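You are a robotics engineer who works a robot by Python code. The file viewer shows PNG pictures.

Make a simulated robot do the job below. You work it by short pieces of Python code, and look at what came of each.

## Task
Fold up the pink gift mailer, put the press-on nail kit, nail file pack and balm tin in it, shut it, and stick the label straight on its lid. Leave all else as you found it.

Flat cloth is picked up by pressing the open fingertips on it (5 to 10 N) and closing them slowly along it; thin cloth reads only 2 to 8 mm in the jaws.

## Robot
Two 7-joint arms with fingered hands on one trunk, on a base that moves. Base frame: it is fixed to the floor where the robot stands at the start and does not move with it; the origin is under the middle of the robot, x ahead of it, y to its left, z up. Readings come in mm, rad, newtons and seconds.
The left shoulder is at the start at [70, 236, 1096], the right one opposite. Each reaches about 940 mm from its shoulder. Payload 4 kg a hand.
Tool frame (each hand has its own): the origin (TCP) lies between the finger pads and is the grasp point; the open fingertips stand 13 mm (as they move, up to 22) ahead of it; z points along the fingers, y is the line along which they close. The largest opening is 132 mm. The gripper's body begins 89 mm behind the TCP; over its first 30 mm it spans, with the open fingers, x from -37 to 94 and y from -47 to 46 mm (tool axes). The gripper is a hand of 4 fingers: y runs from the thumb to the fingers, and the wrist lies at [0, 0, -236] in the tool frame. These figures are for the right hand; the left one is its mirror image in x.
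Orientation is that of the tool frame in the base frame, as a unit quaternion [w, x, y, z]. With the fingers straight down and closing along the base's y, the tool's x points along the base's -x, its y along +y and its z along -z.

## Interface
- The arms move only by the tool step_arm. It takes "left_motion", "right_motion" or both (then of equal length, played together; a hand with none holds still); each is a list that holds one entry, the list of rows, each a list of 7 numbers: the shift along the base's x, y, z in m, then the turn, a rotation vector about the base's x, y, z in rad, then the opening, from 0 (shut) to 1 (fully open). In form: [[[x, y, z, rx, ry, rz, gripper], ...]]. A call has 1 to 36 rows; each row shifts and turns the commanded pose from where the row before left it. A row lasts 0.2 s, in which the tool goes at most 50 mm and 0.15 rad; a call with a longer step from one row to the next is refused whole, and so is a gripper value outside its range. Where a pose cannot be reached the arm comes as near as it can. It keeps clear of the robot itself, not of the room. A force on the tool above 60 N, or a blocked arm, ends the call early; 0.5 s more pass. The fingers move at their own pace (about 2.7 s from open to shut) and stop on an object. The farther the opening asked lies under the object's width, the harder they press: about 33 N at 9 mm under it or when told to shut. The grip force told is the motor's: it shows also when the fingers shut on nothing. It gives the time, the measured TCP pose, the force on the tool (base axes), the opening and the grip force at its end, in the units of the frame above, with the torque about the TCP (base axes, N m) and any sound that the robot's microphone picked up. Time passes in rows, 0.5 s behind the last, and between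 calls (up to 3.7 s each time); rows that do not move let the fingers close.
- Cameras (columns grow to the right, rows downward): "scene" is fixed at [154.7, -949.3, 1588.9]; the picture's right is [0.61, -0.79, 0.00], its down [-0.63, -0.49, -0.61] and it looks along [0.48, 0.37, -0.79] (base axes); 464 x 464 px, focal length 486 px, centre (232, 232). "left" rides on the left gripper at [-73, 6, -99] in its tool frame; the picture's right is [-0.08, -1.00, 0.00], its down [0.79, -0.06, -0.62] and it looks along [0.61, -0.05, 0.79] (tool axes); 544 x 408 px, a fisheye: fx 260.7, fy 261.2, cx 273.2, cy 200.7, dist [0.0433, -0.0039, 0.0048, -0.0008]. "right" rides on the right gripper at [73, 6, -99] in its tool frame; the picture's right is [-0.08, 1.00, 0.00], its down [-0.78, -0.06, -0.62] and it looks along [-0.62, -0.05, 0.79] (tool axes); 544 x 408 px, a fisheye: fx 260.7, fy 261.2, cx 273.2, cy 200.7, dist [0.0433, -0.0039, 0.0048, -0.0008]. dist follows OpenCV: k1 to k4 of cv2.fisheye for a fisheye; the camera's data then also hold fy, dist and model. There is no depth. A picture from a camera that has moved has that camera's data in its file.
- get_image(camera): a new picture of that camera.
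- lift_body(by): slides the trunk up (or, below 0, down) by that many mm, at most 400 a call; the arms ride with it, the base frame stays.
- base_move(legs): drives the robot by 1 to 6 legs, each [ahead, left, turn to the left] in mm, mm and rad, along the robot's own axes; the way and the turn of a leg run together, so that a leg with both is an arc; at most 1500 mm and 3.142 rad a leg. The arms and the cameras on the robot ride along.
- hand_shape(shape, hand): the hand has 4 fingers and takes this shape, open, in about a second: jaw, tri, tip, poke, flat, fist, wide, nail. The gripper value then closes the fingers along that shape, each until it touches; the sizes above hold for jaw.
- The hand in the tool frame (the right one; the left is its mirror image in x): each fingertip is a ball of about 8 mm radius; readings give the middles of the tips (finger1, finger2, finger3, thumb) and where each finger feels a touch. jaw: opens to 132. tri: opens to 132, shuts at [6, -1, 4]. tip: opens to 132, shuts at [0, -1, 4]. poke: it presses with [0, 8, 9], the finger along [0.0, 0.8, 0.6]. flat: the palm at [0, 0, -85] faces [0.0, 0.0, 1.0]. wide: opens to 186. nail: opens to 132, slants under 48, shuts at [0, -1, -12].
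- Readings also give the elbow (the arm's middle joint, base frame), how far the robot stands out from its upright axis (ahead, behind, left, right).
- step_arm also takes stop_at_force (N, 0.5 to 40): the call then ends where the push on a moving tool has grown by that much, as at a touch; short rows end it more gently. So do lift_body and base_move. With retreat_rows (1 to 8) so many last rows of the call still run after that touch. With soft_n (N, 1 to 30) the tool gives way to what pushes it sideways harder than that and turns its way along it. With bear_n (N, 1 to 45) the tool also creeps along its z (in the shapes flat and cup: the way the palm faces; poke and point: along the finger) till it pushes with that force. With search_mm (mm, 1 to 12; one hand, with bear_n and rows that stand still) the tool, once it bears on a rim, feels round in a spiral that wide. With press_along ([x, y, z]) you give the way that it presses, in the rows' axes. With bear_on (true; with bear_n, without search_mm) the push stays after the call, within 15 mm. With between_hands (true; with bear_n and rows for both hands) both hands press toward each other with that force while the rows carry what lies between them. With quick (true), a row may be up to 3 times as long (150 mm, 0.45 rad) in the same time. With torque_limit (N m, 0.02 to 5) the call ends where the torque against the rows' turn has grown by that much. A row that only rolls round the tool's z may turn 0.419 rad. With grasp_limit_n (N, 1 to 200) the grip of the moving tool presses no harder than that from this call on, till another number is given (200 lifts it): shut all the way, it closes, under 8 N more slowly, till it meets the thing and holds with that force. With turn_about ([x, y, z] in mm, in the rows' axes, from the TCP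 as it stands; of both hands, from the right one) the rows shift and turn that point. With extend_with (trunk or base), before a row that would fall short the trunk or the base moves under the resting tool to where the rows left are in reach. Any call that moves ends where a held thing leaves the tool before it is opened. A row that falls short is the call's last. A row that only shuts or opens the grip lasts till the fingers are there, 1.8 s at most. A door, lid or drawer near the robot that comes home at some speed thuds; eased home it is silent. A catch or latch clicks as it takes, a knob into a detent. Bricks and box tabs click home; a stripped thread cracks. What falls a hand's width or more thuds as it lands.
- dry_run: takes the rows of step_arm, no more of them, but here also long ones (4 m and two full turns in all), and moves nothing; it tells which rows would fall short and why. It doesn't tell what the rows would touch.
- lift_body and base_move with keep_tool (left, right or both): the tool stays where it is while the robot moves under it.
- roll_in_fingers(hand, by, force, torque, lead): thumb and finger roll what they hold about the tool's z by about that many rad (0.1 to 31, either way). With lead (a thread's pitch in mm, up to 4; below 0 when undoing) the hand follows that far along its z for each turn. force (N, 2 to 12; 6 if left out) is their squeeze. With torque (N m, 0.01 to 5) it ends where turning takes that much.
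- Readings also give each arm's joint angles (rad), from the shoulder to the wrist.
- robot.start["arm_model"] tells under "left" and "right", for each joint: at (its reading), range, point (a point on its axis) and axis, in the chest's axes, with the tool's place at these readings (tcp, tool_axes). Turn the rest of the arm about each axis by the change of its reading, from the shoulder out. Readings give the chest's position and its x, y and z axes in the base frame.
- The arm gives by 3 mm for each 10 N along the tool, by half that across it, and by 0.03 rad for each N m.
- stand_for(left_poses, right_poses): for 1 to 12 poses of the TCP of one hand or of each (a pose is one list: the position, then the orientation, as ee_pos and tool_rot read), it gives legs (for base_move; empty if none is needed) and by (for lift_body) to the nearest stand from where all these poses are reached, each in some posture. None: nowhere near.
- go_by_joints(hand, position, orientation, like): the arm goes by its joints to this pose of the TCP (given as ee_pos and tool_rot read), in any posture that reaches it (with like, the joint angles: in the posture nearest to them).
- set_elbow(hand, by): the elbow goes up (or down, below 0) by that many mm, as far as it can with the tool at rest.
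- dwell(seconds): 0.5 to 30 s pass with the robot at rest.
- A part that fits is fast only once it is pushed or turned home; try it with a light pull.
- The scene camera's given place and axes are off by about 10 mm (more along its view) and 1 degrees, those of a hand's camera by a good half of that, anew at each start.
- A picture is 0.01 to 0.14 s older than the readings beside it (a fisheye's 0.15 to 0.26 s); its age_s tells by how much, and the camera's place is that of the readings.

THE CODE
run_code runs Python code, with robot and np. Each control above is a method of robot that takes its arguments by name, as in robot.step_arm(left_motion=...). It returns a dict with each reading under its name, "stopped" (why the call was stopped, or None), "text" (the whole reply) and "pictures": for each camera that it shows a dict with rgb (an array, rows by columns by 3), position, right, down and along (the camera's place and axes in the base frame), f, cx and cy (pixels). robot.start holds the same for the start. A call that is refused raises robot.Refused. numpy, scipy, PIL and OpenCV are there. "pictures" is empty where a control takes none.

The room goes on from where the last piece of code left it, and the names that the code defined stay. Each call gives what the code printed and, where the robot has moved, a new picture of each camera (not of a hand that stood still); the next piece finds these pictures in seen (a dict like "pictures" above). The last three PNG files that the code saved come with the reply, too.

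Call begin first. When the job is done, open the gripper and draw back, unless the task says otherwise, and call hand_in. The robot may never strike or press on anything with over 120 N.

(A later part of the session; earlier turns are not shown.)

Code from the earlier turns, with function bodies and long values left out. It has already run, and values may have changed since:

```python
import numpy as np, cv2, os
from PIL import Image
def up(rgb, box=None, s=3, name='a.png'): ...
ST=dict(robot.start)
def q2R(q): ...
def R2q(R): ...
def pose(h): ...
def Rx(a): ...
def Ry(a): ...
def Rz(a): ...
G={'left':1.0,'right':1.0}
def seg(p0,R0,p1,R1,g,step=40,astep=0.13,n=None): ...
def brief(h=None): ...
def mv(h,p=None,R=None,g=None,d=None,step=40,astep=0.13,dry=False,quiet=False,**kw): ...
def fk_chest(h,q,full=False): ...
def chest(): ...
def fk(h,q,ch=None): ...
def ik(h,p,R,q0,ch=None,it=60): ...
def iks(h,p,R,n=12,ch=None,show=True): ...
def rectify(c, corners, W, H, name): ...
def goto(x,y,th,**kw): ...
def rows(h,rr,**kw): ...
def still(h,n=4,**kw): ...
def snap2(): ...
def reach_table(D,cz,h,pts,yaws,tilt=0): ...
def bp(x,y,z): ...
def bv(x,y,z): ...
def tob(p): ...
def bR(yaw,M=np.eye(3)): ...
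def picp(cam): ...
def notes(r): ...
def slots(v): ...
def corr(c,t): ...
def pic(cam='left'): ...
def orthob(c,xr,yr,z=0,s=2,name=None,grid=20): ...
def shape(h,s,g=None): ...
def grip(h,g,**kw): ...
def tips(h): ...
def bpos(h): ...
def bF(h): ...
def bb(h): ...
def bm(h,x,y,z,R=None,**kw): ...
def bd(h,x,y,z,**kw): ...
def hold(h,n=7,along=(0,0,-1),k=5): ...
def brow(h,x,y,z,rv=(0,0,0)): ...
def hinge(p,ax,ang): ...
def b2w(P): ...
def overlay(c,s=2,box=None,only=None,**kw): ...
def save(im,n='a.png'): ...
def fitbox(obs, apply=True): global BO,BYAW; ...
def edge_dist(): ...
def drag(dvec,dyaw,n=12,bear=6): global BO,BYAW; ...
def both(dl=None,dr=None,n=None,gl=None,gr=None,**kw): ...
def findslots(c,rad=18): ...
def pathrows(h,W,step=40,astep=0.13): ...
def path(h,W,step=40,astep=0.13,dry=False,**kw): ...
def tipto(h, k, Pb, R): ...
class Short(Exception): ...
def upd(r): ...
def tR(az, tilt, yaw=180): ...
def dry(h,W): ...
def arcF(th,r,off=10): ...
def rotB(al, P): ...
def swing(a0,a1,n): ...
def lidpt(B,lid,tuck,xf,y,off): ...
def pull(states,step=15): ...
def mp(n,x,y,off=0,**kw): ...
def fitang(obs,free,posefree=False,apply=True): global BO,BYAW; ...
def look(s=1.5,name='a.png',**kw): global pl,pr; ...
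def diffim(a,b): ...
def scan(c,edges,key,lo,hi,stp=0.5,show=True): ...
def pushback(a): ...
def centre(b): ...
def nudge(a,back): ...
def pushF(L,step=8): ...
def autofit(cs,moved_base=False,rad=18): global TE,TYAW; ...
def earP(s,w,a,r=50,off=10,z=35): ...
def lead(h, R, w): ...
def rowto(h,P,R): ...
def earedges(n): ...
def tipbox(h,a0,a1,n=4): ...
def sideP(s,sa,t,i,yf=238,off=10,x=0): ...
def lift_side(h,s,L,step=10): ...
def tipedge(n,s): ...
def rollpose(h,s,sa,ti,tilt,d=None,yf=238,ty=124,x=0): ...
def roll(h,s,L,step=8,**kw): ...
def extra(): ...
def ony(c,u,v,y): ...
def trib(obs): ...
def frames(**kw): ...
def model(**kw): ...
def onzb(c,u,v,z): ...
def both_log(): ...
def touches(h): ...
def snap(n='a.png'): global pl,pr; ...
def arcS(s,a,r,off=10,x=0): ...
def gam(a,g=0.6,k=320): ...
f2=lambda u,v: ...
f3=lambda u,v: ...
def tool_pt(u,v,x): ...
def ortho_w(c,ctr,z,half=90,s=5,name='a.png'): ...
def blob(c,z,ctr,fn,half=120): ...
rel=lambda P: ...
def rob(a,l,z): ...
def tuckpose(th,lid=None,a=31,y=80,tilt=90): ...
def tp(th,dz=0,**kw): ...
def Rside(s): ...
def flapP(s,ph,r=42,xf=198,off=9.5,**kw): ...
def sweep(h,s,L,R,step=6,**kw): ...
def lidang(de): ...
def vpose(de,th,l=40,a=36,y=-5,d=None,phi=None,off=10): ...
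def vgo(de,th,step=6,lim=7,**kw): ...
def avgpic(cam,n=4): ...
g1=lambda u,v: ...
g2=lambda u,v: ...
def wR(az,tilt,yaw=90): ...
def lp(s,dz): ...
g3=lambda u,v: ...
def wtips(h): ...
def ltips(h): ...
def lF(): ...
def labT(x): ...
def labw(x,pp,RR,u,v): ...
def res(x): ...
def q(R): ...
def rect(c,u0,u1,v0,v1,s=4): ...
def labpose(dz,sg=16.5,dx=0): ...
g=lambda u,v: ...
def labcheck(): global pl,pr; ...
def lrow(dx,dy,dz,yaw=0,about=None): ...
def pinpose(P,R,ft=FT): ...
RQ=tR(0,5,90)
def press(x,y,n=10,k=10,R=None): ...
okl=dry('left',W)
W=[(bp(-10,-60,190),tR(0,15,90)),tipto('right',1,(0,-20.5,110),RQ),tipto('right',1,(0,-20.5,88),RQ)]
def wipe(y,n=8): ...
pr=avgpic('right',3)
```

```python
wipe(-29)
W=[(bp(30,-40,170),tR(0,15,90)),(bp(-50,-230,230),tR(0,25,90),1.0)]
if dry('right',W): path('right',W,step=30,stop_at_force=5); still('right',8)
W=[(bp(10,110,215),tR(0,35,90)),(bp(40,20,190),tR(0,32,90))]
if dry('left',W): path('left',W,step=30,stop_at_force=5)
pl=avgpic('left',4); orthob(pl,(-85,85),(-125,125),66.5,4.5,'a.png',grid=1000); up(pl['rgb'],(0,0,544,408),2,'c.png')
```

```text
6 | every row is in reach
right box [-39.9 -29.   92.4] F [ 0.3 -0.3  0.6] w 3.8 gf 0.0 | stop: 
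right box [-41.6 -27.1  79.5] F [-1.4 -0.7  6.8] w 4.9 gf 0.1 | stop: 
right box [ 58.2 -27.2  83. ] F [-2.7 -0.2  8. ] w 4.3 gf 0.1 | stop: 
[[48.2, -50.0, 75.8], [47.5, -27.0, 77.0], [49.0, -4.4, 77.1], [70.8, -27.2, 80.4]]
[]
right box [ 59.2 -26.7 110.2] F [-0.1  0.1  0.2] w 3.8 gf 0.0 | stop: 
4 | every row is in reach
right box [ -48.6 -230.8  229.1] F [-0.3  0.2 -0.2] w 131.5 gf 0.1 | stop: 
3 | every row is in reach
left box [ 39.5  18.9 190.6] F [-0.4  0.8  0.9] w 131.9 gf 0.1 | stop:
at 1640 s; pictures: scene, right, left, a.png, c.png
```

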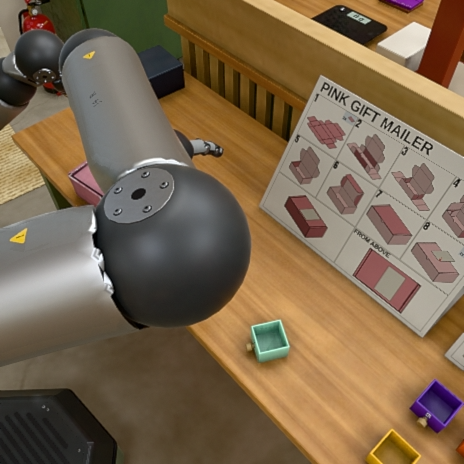

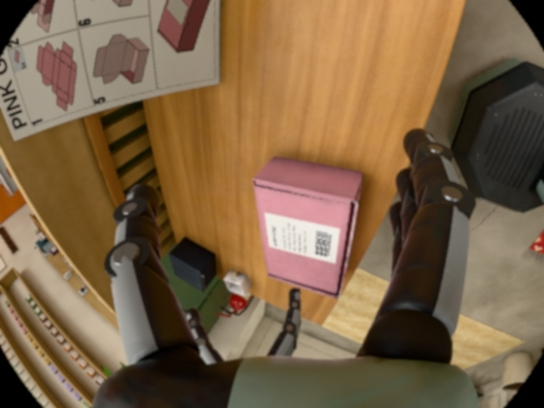

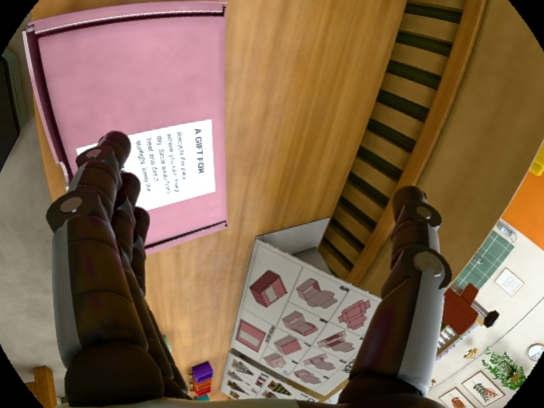

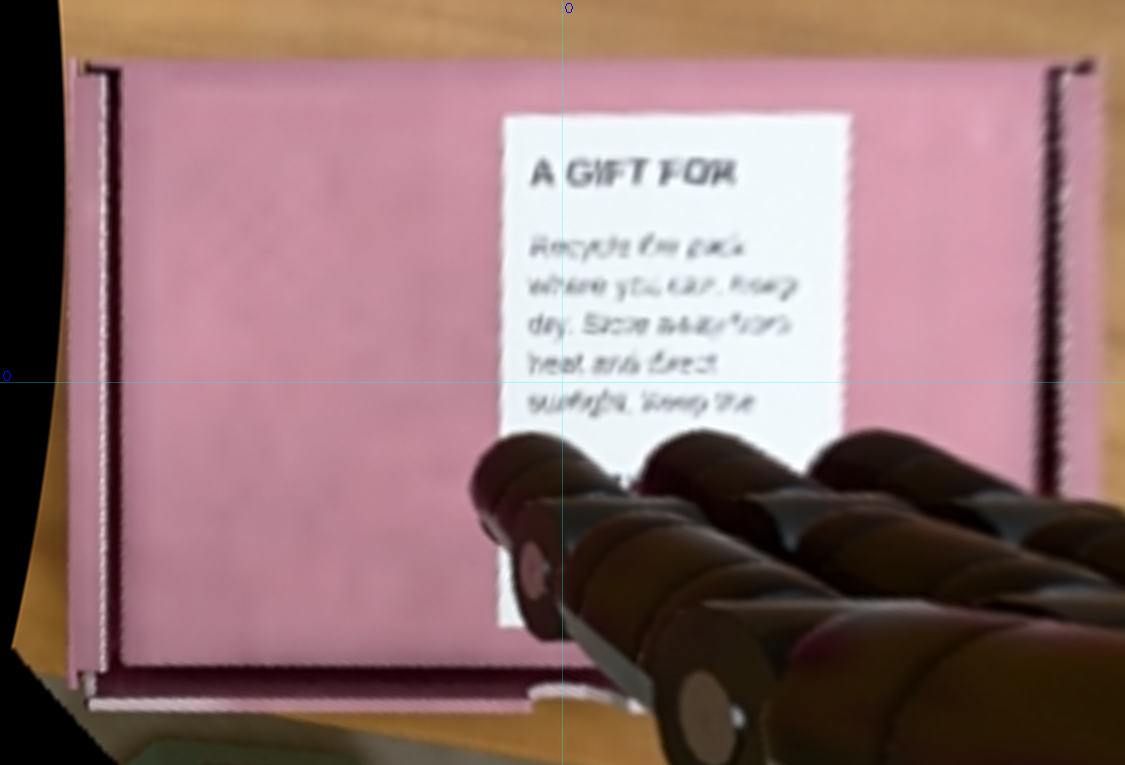

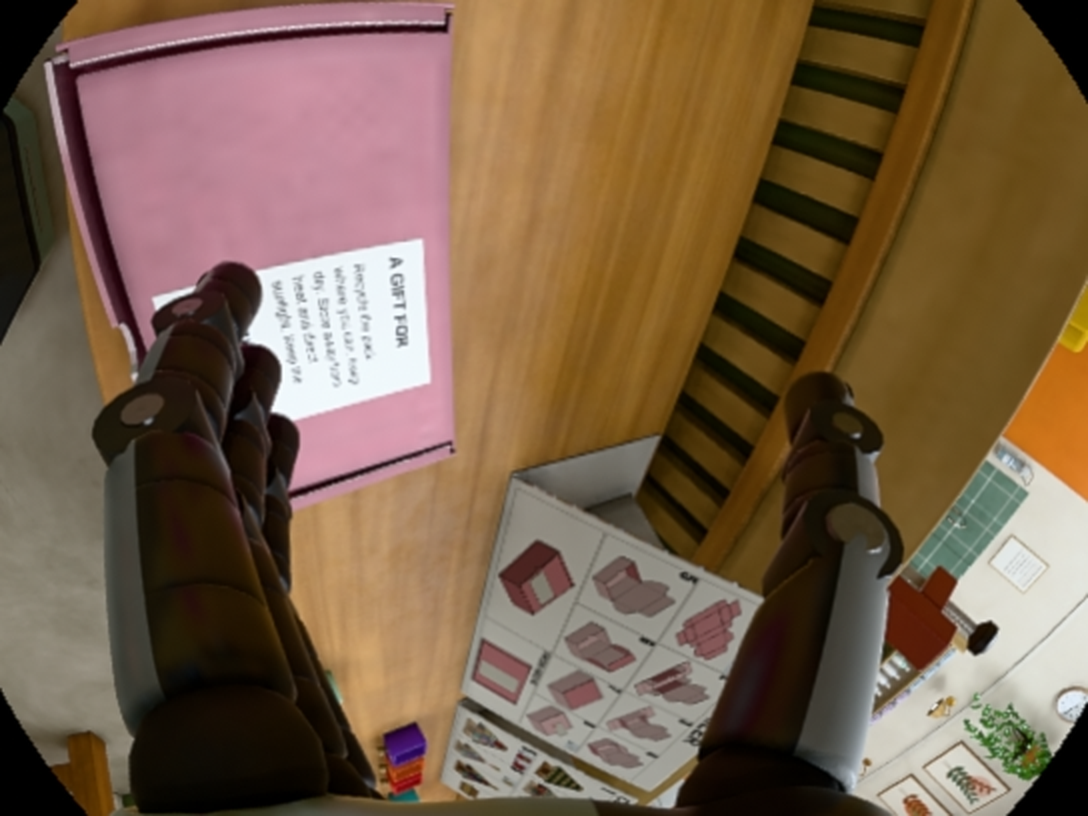

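```python
W=[(bp(10,110,230),tR(0,38,90)),(bp(-20,260,260),tR(0,50,90))]
if dry('left',W): path('left',W,step=30,stop_at_force=5)
for W in [[(bp(-70,-240,235),tR(0,60,90))],[(bp(-60,-240,235),tR(0,45,90))]]:
    if dry('right',W): path('right',W,step=30,stop_at_force=5); break
print(ST['right_elbow'],ST['left_elbow'],tips('left'),tips('right'))
r=robot.dwell(seconds=5); upd(r); extra()
ps=robot.get_image(camera='scene')['pictures']['scene']
s0=robot.start['pictures']['scene']['rgb']
save(cv2.resize(np.hstack([s0,ps['rgb']]),None,fx=1.8,fy=1.8,interpolation=cv2.INTER_CUBIC),'d.png')
```

```text
4 | left hand would fall short: row 4 (row 4: the arm would meet the robot's body; short by 34.0 mm and 0.052 rad; another posture of the arm reaches the last pose; with extend_with the robot looks for a place from which the rows are in reach)
2 | every row is in reach
right box [ -70.5 -240.1  234.1] F [0.3 0.2 0.3] w 131.5 gf 0.0 | stop: 
[201.8, -858.2, 1282.6] [269.8, -122.8, 969.7] [[-20.8  42.4 146.9]
 [-21.   18.7 147.1]
 [-20.8  -4.  147.9]
 [105.5  18.7 228.1]] [[-103.3 -262.7  167.8]
 [-103.1 -239.5  168.2]
 [-103.1 -216.8  168.4]
 [ -29.5 -240.1  297.9]]
[]
at 1647 s; pictures: scene, right, d.png
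```

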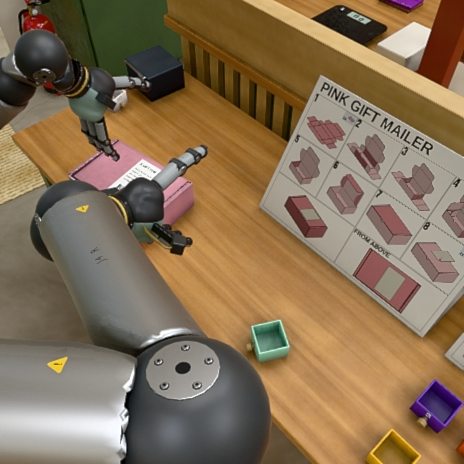

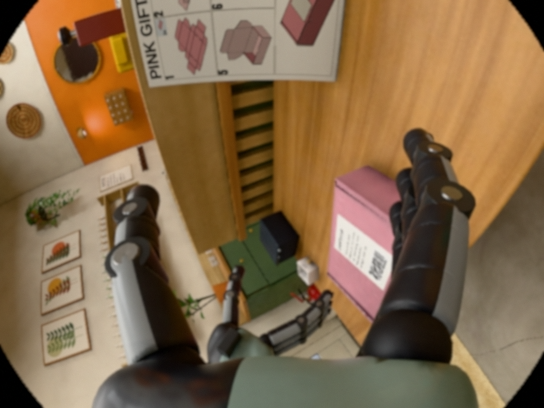

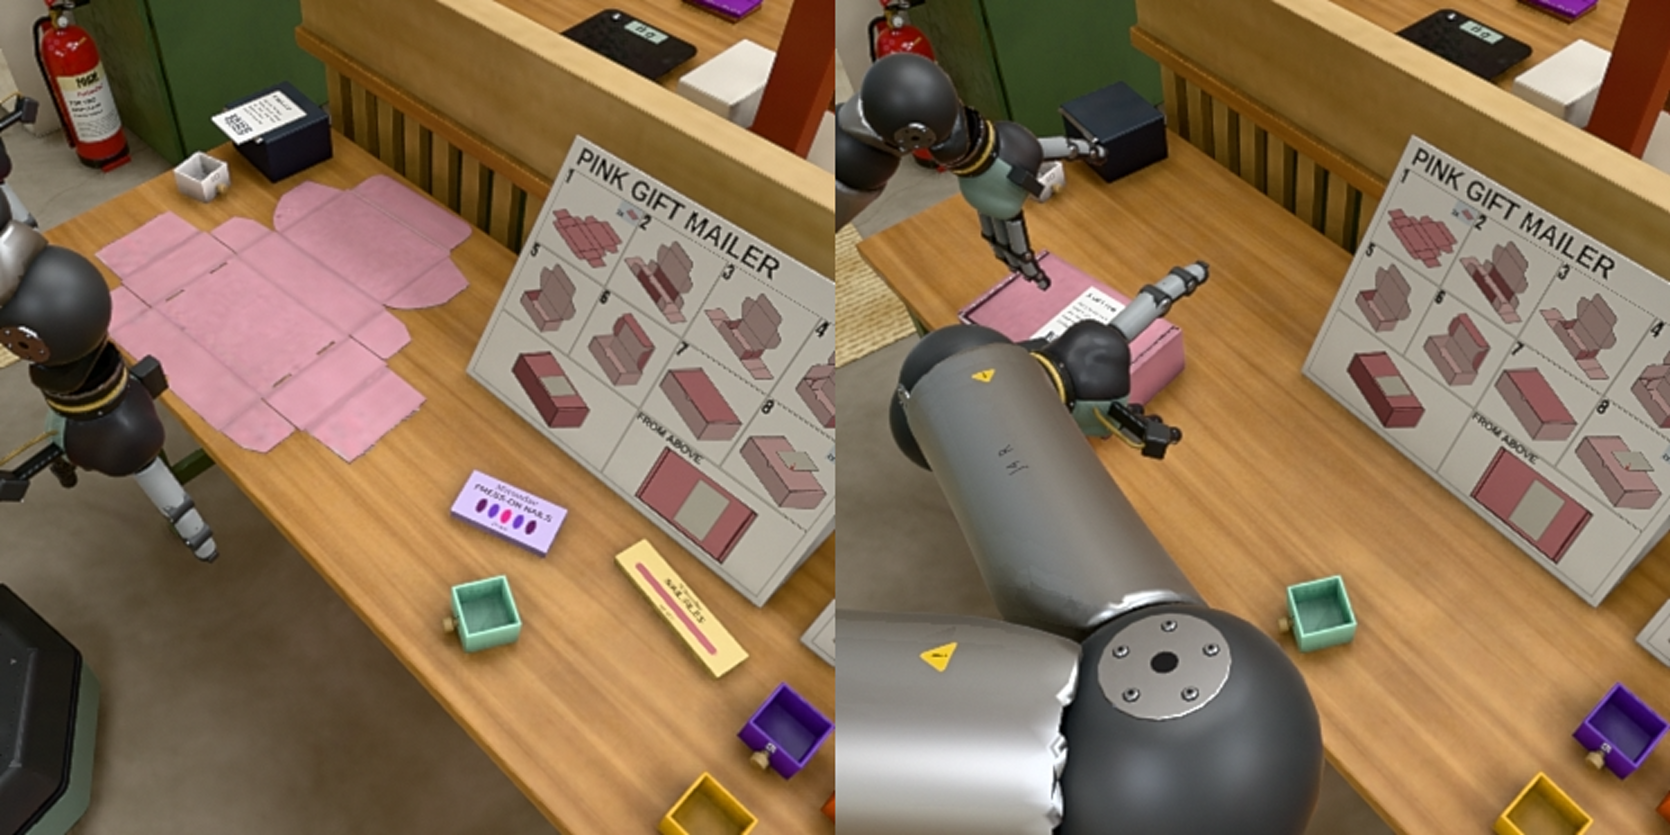

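```python
W=[(bp(20,110,225),tR(0,38,90)),(bp(0,210,240),tR(0,45,90))]
if dry('left',W): path('left',W,step=30,stop_at_force=5)
r=robot.set_elbow(hand='right',by=-170); upd(r); print(r['stopped'],ST['right_elbow'],ST['trunk travel left (down, up)'])
r=robot.lift_body(by=80); upd(r); print(r['stopped'])
print(tips('left'),tips('right')); bb('left'); bb('right')
r=robot.dwell(seconds=4); upd(r); extra()
ps=robot.get_image(camera='scene')['pictures']['scene']
save(cv2.resize(np.hstack([s0,ps['rgb']]),None,fx=1.8,fy=1.8,interpolation=cv2.INTER_CUBIC),'d.png')
```

```text
3 | every row is in reach
left box [  0.5 210.8 241. ] F [ 0.1 -0.3 -0.6] w 131.9 gf 0.0 | stop: 
None [146.6, -852.0, 1109.7] [-734.0, 206.0]
None
[[-47.2 236.3 263.9]
 [-47.5 212.7 264.2]
 [-47.6 190.  265. ]
 [ 59.2 212.6 369.9]] [[-103.  -263.1  249.5]
 [-102.9 -240.   249.8]
 [-102.9 -217.2  250.1]
 [ -29.3 -240.4  379.6]]
left box [  2.  212.6 319.5] F [-0.3  0.1 -0.4] w 131.9 gf 0.0 | stop: 
right box [ -70.3 -240.5  315.8] F [0.5 0.6 0.6] w 131.5 gf 0.1 | stop: 
[]
at 1664 s; pictures: scene, right, left, d.png
```

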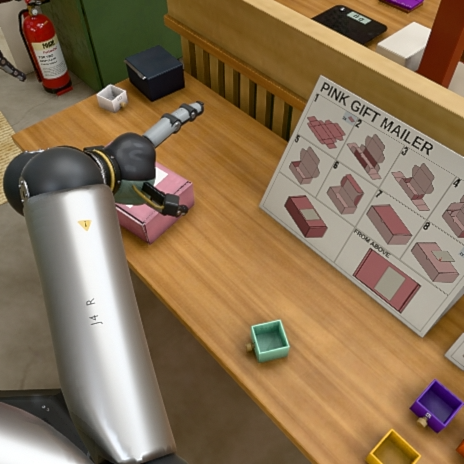

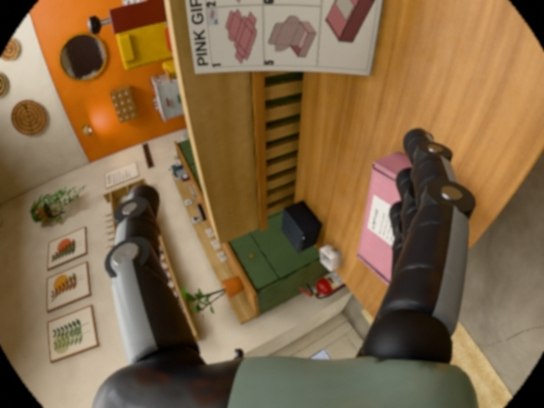

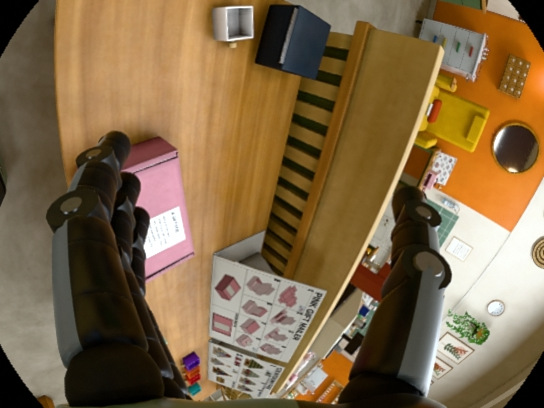

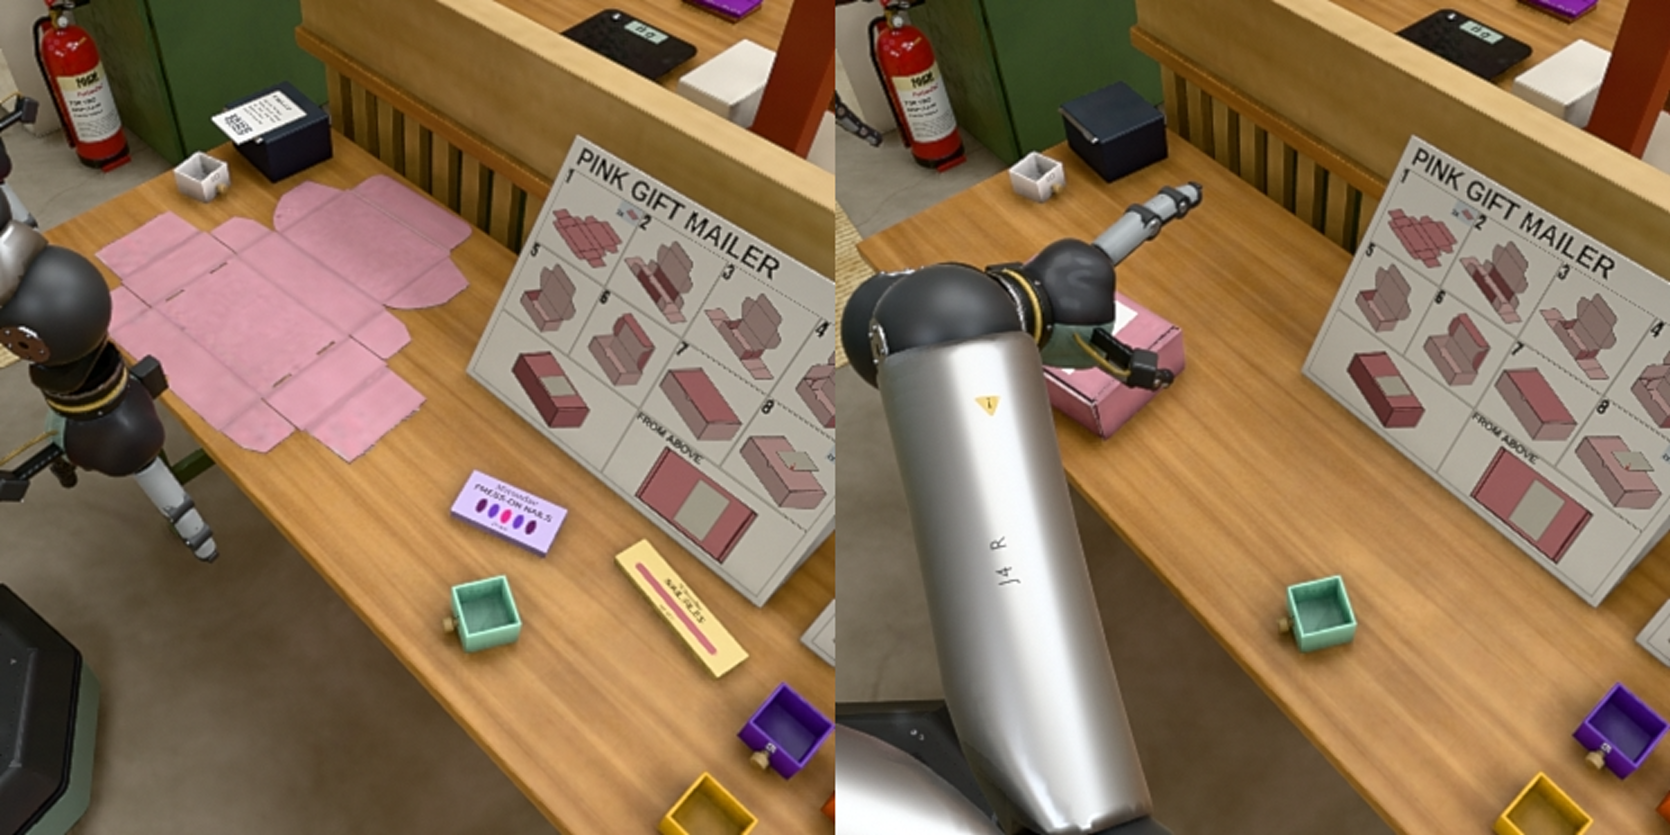

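Request:
hand_in()

```text
Handed in.
```

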